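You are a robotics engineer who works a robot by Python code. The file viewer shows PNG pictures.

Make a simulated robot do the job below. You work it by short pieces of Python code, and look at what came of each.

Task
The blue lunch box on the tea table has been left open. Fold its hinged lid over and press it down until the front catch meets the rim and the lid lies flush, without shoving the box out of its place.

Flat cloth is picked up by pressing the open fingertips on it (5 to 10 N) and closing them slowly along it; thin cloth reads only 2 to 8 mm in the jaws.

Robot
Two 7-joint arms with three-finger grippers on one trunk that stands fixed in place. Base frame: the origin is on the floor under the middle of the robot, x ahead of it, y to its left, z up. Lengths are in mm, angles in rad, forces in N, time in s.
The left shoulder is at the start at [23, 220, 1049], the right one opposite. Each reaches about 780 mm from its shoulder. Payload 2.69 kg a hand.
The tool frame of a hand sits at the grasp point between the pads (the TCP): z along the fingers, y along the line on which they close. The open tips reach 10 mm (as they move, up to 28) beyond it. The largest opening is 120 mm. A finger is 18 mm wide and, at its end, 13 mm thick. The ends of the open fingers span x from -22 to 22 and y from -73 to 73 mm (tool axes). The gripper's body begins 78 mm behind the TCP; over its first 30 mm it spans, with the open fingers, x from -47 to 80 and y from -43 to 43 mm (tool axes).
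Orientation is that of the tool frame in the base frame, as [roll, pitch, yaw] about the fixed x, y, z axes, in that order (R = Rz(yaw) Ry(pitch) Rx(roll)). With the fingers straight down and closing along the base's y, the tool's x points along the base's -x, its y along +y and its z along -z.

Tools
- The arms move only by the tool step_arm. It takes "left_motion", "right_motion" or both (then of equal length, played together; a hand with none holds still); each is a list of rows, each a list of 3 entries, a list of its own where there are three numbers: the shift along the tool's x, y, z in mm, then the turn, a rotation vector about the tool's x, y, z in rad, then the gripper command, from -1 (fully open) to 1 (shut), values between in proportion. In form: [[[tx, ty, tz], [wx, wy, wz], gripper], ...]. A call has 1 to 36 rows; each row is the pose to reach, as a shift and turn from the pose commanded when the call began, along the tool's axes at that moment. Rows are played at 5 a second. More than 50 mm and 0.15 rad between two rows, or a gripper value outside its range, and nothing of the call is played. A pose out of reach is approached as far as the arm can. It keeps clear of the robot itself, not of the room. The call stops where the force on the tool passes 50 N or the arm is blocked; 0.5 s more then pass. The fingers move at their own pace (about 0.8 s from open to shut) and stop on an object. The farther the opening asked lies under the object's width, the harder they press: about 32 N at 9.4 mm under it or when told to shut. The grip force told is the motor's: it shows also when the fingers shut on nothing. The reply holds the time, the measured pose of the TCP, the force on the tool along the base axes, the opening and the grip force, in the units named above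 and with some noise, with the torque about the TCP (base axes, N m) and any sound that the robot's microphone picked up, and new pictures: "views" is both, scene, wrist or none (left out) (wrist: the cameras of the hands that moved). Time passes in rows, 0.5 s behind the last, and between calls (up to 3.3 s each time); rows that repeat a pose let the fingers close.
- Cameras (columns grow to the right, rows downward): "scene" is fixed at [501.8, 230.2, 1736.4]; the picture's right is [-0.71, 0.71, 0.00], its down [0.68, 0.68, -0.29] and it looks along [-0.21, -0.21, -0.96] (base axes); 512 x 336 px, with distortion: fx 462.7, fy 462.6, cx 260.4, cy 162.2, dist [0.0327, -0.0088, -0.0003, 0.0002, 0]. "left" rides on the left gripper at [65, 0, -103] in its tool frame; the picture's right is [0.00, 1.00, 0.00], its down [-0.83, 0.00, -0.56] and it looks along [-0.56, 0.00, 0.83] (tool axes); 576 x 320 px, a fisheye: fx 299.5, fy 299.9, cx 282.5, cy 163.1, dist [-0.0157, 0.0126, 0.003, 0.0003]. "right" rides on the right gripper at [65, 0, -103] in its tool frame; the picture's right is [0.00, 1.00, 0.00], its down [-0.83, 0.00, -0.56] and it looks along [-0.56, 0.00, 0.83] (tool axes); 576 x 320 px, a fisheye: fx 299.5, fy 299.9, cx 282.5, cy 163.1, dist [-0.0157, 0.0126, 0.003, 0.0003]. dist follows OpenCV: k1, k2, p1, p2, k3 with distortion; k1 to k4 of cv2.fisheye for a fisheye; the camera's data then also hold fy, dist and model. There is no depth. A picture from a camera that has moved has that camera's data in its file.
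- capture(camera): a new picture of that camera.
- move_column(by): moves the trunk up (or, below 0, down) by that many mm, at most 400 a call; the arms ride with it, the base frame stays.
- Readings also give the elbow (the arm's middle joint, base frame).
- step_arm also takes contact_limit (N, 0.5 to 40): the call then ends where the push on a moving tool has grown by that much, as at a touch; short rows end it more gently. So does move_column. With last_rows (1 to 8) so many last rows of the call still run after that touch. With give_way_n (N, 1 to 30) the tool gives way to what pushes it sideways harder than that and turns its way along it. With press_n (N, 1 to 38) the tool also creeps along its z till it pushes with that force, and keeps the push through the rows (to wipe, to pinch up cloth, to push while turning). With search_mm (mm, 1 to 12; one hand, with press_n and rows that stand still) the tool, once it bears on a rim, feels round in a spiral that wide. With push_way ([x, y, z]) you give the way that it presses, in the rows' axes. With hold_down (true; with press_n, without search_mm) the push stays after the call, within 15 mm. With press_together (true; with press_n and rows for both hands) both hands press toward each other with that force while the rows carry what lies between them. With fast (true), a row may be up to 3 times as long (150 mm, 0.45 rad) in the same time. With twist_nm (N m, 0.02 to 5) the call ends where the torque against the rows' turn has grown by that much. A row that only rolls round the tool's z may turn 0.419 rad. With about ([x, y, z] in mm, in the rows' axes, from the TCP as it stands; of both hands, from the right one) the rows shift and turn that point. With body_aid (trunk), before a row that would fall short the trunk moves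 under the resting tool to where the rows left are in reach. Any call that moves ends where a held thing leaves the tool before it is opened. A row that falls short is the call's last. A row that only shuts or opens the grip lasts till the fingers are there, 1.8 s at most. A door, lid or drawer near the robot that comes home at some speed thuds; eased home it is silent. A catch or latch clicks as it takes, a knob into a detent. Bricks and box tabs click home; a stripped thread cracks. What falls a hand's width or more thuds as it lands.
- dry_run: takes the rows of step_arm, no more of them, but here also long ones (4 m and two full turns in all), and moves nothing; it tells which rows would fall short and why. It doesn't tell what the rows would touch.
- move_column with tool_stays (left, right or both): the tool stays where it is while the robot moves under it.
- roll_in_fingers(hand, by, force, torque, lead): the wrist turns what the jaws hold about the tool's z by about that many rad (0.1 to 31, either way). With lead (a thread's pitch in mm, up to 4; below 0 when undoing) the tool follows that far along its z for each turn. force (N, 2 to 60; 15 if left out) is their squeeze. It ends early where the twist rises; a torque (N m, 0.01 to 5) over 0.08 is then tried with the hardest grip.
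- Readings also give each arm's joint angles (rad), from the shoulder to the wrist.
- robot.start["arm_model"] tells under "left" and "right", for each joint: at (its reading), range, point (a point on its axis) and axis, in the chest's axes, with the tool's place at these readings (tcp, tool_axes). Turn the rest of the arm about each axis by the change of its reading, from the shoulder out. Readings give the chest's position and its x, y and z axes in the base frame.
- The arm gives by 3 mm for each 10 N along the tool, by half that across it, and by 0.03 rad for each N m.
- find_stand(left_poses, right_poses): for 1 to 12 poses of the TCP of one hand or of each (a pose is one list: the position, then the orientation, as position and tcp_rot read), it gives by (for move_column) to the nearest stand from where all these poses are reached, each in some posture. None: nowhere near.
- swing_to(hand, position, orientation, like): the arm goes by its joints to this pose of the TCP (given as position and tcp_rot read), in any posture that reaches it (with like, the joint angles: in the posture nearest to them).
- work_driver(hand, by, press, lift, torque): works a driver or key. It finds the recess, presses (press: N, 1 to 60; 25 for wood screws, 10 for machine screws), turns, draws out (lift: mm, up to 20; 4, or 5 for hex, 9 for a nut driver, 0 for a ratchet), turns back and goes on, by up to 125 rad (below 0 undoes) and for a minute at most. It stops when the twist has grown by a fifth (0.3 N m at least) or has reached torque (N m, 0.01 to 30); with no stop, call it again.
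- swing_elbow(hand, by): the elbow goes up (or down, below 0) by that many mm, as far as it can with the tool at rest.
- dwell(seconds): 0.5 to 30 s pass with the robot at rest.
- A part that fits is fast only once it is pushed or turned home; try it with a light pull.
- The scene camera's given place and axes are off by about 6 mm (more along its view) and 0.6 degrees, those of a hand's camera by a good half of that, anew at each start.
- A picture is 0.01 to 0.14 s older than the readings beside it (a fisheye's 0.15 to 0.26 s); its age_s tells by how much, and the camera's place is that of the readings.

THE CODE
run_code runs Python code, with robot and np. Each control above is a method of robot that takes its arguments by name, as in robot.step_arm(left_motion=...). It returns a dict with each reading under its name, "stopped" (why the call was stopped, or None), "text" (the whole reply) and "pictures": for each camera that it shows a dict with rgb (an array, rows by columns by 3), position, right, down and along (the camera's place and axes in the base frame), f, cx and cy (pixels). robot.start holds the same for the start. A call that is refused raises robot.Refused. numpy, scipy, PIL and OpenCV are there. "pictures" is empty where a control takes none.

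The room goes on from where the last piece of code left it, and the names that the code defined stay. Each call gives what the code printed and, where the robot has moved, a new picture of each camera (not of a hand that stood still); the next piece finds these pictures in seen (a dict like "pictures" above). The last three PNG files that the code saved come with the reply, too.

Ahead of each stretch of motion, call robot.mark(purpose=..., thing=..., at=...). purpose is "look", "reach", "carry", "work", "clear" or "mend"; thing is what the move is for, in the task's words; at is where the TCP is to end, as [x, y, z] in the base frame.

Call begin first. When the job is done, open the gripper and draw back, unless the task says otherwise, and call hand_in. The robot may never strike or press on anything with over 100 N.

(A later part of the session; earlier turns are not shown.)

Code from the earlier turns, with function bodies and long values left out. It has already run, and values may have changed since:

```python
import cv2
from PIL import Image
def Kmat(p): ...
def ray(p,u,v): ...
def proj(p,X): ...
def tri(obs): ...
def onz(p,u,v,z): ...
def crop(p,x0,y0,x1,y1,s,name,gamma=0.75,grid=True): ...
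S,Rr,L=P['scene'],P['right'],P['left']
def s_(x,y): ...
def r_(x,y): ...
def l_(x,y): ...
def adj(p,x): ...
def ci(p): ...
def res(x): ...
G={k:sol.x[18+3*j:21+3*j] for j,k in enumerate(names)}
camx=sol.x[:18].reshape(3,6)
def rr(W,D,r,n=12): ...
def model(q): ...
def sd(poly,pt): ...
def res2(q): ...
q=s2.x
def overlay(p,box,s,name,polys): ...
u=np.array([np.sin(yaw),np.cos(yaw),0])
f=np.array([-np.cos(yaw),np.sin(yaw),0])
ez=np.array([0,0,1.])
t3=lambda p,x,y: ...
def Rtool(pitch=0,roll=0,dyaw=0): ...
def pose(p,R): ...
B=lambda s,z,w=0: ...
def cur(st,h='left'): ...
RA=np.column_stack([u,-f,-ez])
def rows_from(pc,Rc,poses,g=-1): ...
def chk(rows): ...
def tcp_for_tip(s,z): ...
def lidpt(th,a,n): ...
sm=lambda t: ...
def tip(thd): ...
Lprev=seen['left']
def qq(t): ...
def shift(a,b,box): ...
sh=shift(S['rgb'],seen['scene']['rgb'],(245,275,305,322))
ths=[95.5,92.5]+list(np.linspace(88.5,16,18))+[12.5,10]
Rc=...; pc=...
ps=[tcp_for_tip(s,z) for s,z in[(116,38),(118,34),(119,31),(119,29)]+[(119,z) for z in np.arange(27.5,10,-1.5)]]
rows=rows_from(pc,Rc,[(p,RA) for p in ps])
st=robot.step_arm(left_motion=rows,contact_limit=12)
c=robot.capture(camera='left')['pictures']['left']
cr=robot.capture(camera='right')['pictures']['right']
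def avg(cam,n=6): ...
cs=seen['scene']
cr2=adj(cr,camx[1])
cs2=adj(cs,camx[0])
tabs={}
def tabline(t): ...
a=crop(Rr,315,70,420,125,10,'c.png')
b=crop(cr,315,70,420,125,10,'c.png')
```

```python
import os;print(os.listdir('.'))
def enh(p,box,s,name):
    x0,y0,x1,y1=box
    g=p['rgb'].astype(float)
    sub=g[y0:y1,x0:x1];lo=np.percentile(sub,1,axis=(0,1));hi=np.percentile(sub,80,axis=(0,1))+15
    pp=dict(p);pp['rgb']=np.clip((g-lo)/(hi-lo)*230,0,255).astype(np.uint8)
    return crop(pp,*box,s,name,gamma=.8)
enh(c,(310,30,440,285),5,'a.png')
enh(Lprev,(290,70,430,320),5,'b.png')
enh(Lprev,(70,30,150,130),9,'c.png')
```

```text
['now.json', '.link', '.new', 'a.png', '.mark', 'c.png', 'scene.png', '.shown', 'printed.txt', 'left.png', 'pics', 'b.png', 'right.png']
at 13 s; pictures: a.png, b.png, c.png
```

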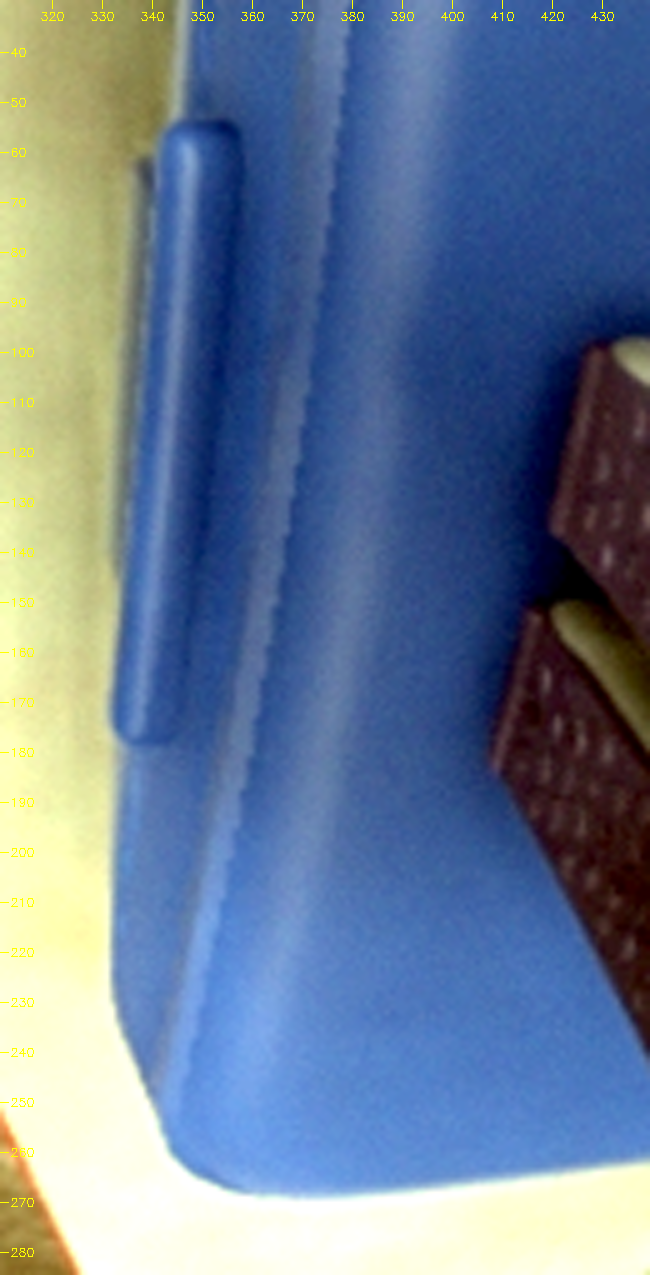

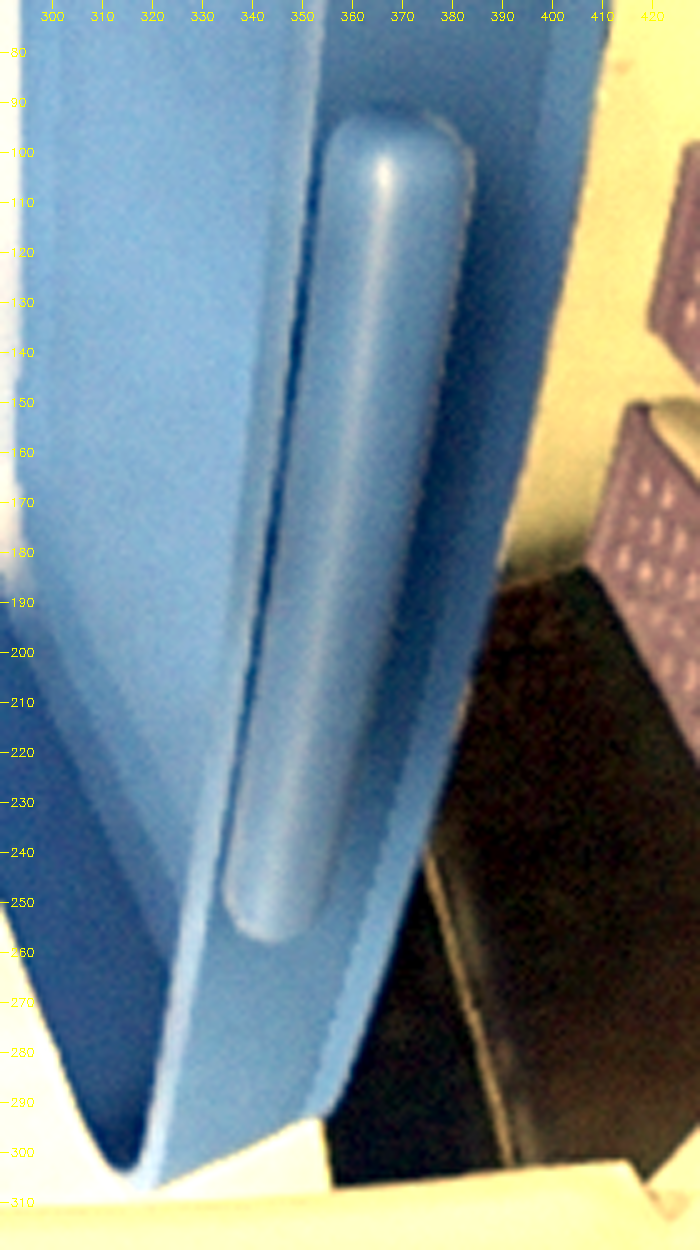

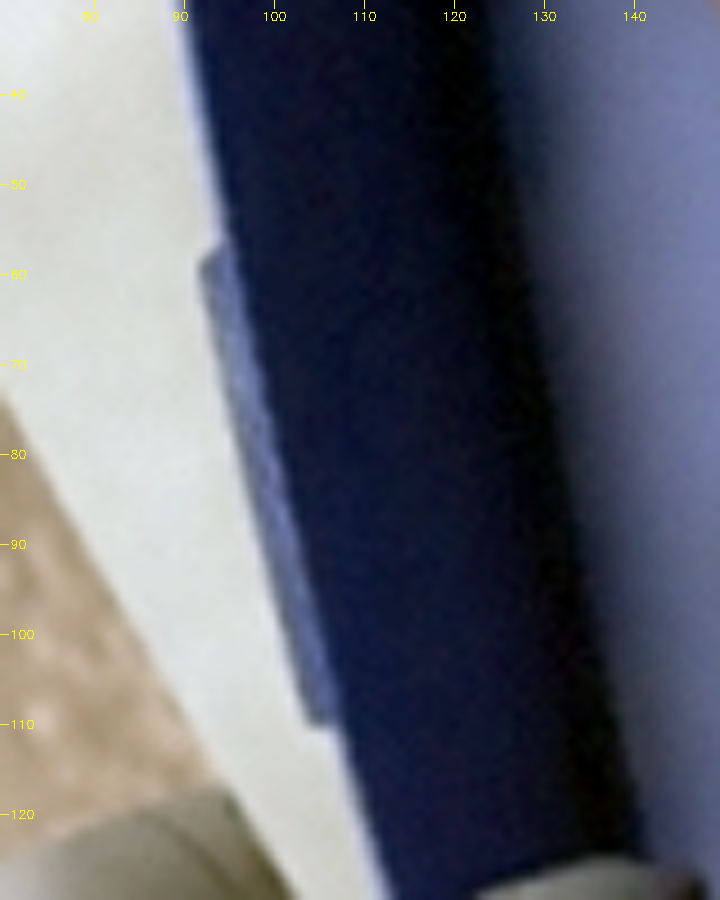

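```python
robot.mark(purpose="work",thing="lunch box lid and front catch",at=[354.,191.,880.])
cb=c
st=robot.step_arm(left_motion=[[[0,0,0],[0,0,0],-1]]*3,press_n=22,views='wrist')
print(st['text'])
p,R=cur(st);print('tip',p+R@np.array([0,64,10]))
c=robot.capture(camera='left')['pictures']['left']
enh(c,(310,30,440,285),5,'a.png')
cr_b=cr
cr=robot.capture(camera='right')['pictures']['right']
print(shift(cr_b['rgb'],cr['rgb'],(335,72,385,115)),shift(cr_b['rgb'],cr['rgb'],(190,40,300,120)))
a=crop(cr_b,315,70,420,125,10,'c.png');b=crop(cr,315,70,420,125,10,'c.png');Image.fromarray(np.vstack([a,b])).save('c.png')
```

```text
time_s: 13.7
left_position: [355.0, 190.0, 882.0]
left_tcp_rot: [3.11, -0.001, 1.223]
left_force: [4.8, -0.4, 17.2]
left_mean force: [3.62, 0.03, 11.99]
left_wrist_torque: [-0.31, -1.06, 0.09]
left_grip_width: 120.4
left_grip_force: 1.5
left_joint angles: [2.307, 0.864, 1.183, 2.087, -1.332, -1.391, -0.77]
left_elbow: [212.9, 421.1, 1136.2]
right_position: [280.5, -29.0, 1167.9]
right_tcp_rot: [3.142, 0.001, -3.141]
right_force: [0.0, -0.1, -0.7]
right_mean force: [-0.01, -0.07, 0.23]
right_wrist_torque: [0.05, 0.0, 0.02]
right_grip_width: 120.2
right_grip_force: 0.1
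right_joint angles: [2.951, 0.213, 1.271, 1.393, -0.501, -1.782, 1.124]
right_elbow: [154.6, -258.3, 1309.2]
left joints allow a turn about the tool's z of: [2.269, -5.061]
trunk travel left (down, up): [-411.0, 26.0]
chest position: [3.3, -0.2, 1053.8]
chest axes: [[0.9674, 0.0001, -0.2532], [0.0, 1.0, 0.0004], [0.2532, -0.0004, 0.9674]]
tip [415.4377229  168.09780046 874.02658755]
(0.9986166981993054, array([0.18496704, 0.10630035])) (0.9991655221156912, array([-0.05413818,  0.28721619]))
at 14 s; pictures: scene, a.png, c.png
```

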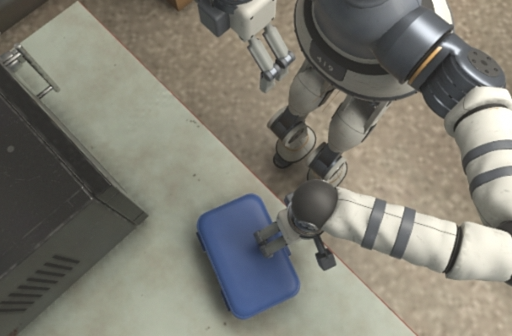

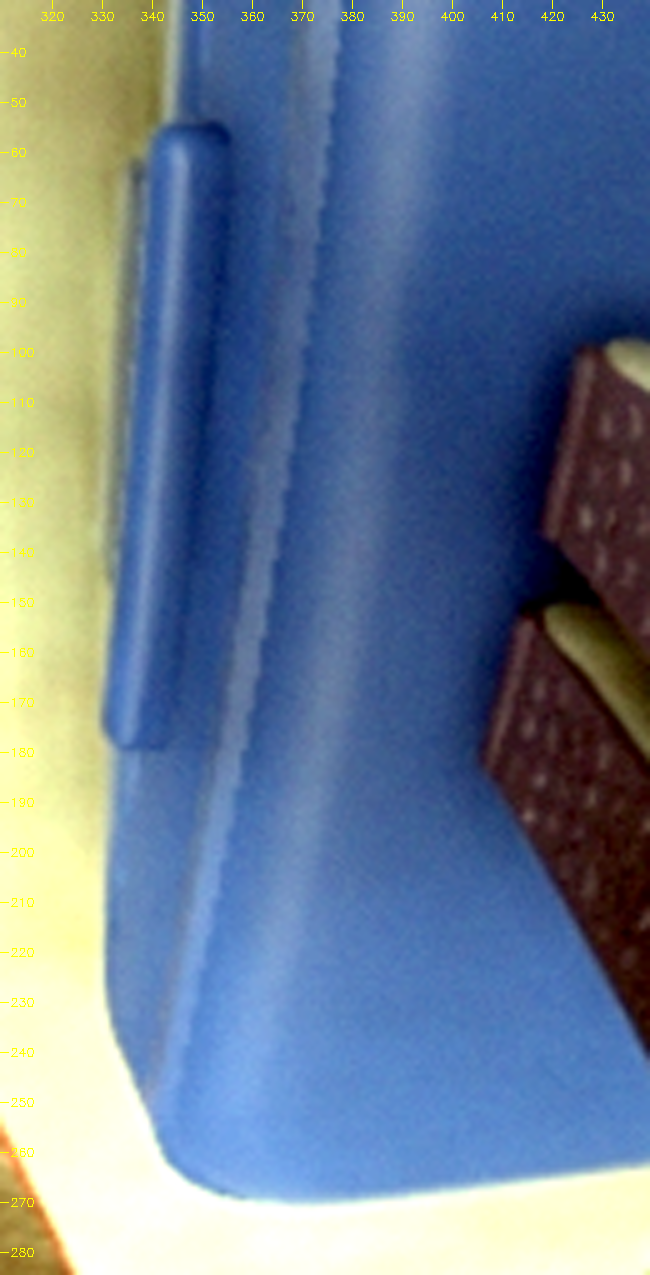

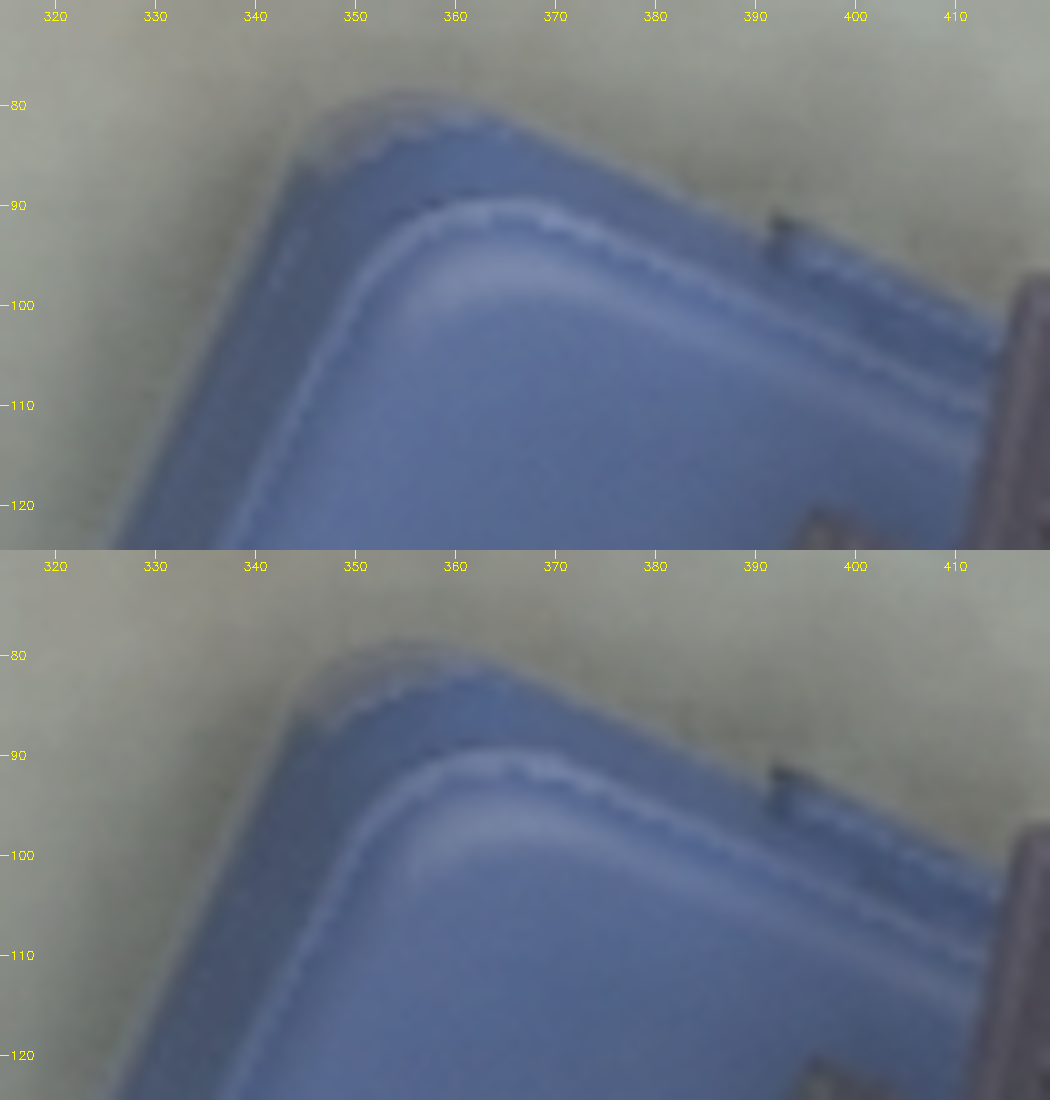

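```python
pc=cur(st)[0]-3*ez
offs=[(0,4),(0,13),(4,27),(13,43),(26,59),(41,73),(55,84),(66,91),(71,94)]
ps=[pc+a*f+b*ez for a,b in offs]
rows=rows_from(pc,RA,[(p,RA) for p in ps])
d=robot.dry_run(left_motion=rows)['text'];print(d)
assert 'every row' in d
robot.mark(purpose="clear",thing="lunch box lid",at=[float(v) for v in ps[-1].round()])
st=robot.step_arm(left_motion=rows)
print(st['text'])
c=robot.capture(camera='left')['pictures']['left']
crop(c,360,0,576,230,6,'a.png')
cr_p=cr
cr=robot.capture(camera='right')['pictures']['right']
print(shift(cr_p['rgb'],cr['rgb'],(335,72,385,115)),shift(cr_p['rgb'],cr['rgb'],(190,40,300,120)))
cs=robot.capture(camera='scene')['pictures']['scene']
overlay(adj(cs,camx[0]),(185,185,310,325),6,'b.png',[model(qq(0))[0],tabline(0)])
overlay(c,(360,0,476,200),7,'c.png',[model(qq(0))[1],model(qq(4))[1]])
```

```text
every row is in reach
time_s: 15.9
left_position: [285.1, 216.5, 968.3]
left_tcp_rot: [3.141, -0.002, 1.222]
left_force: [-0.4, 0.0, 0.2]
left_wrist_torque: [-0.01, 0.0, -0.01]
left_grip_width: 120.0
left_grip_force: 0.0
left_joint angles: [2.557, 1.021, 1.3, 2.238, -1.061, -1.628, -0.74]
left_elbow: [161.0, 455.6, 1159.6]
right_position: [279.1, -28.6, 1169.0]
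right_tcp_rot: [3.142, 0.003, -3.141]
right_force: [0.3, -0.7, 0.1]
right_wrist_torque: [-0.02, -0.01, 0.0]
right_grip_width: 120.2
right_grip_force: 0.2
right_joint angles: [2.957, 0.213, 1.272, 1.389, -0.499, -1.787, 1.124]
right_elbow: [154.6, -258.3, 1309.2]
left joints allow a turn about the tool's z of: [2.269, -3.84]
trunk travel left (down, up): [-411.0, 26.0]
chest position: [5.0, 0.7, 1054.0]
chest axes: [[0.9665, 0.0, -0.2567], [0.0, 1.0, 0.0], [0.2567, 0.0, 0.9665]]
(0.993853322290209, array([-0.36077881, -0.36057281])) (0.9966020337019601, array([-0.17980957, -0.35002899]))
at 16 s; pictures: scene, left, a.png, b.png, c.png
```

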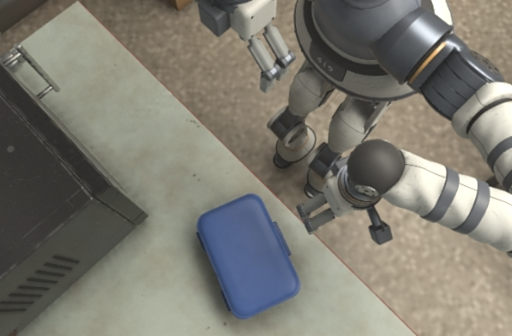

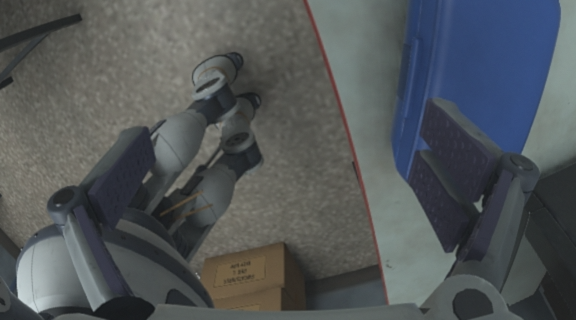

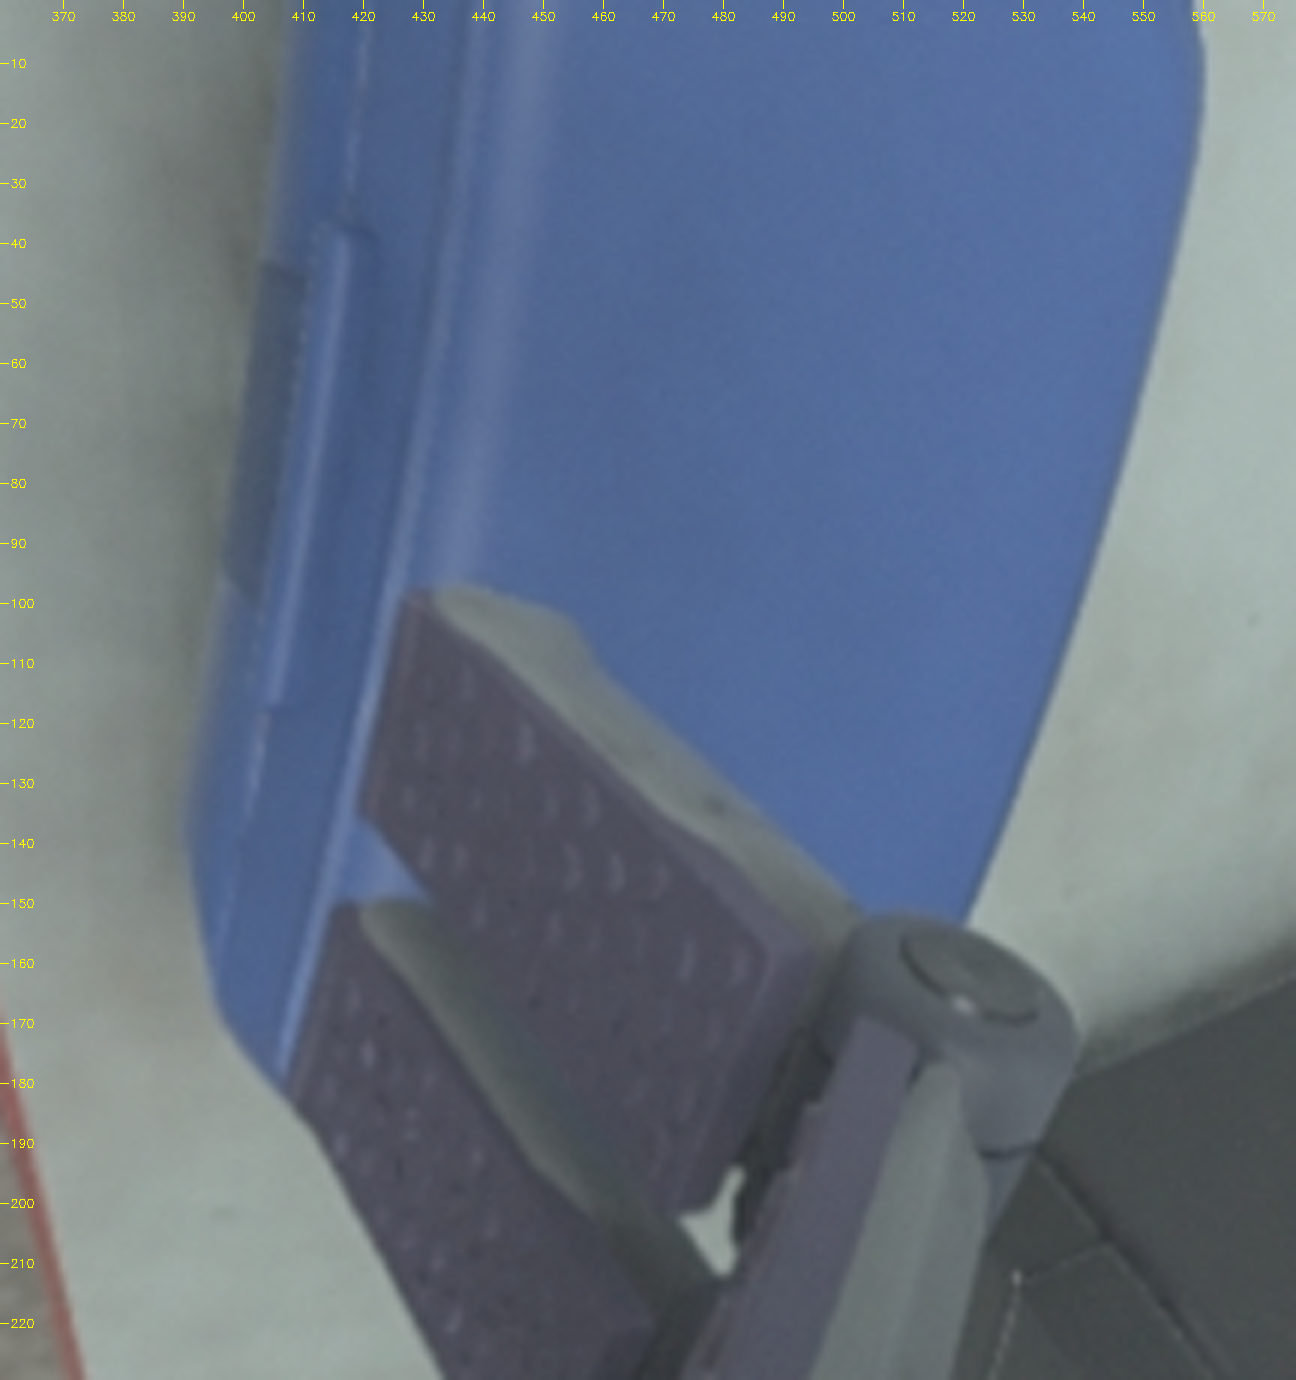

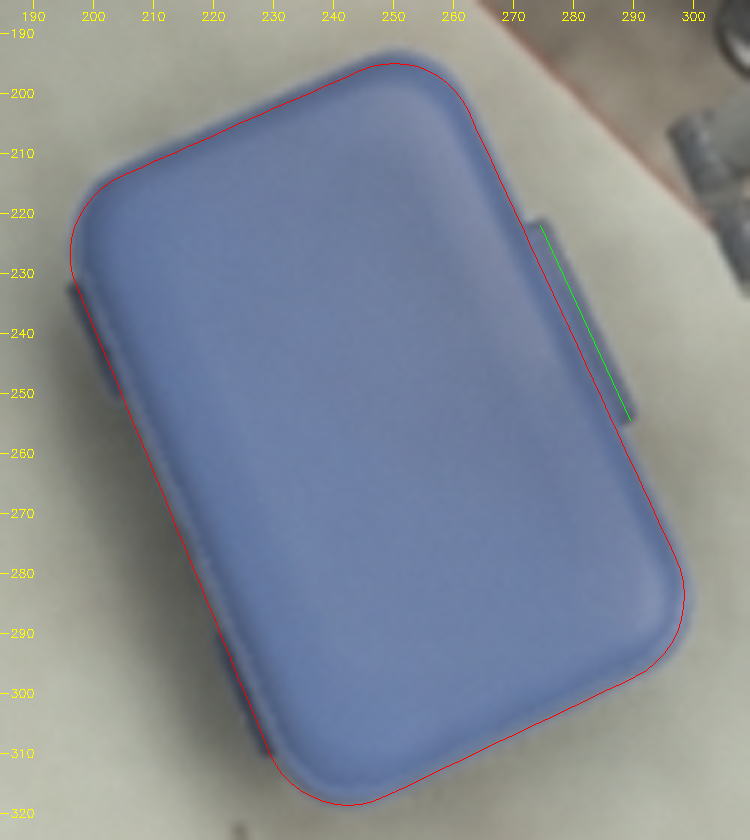

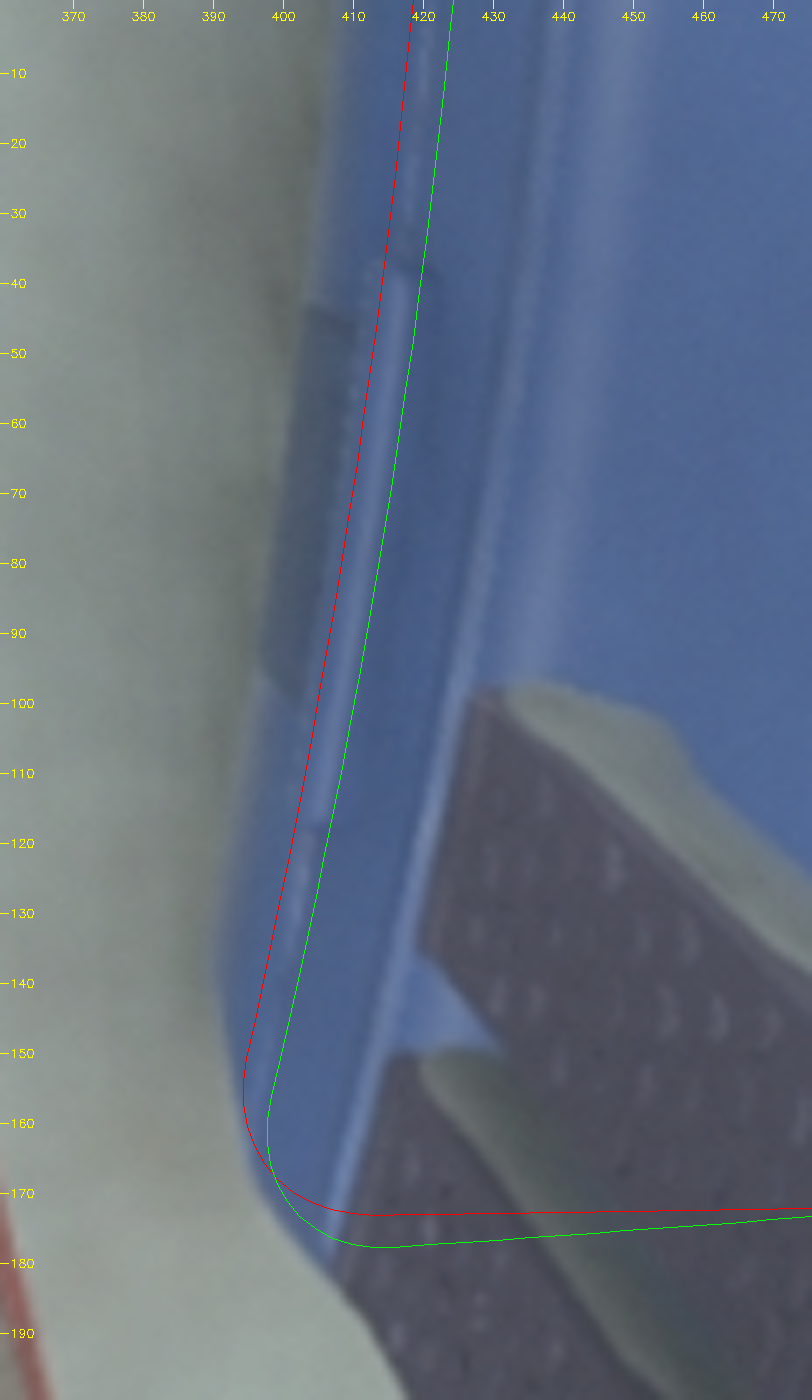

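Request:
hand_in()

```text
Handed in.
```

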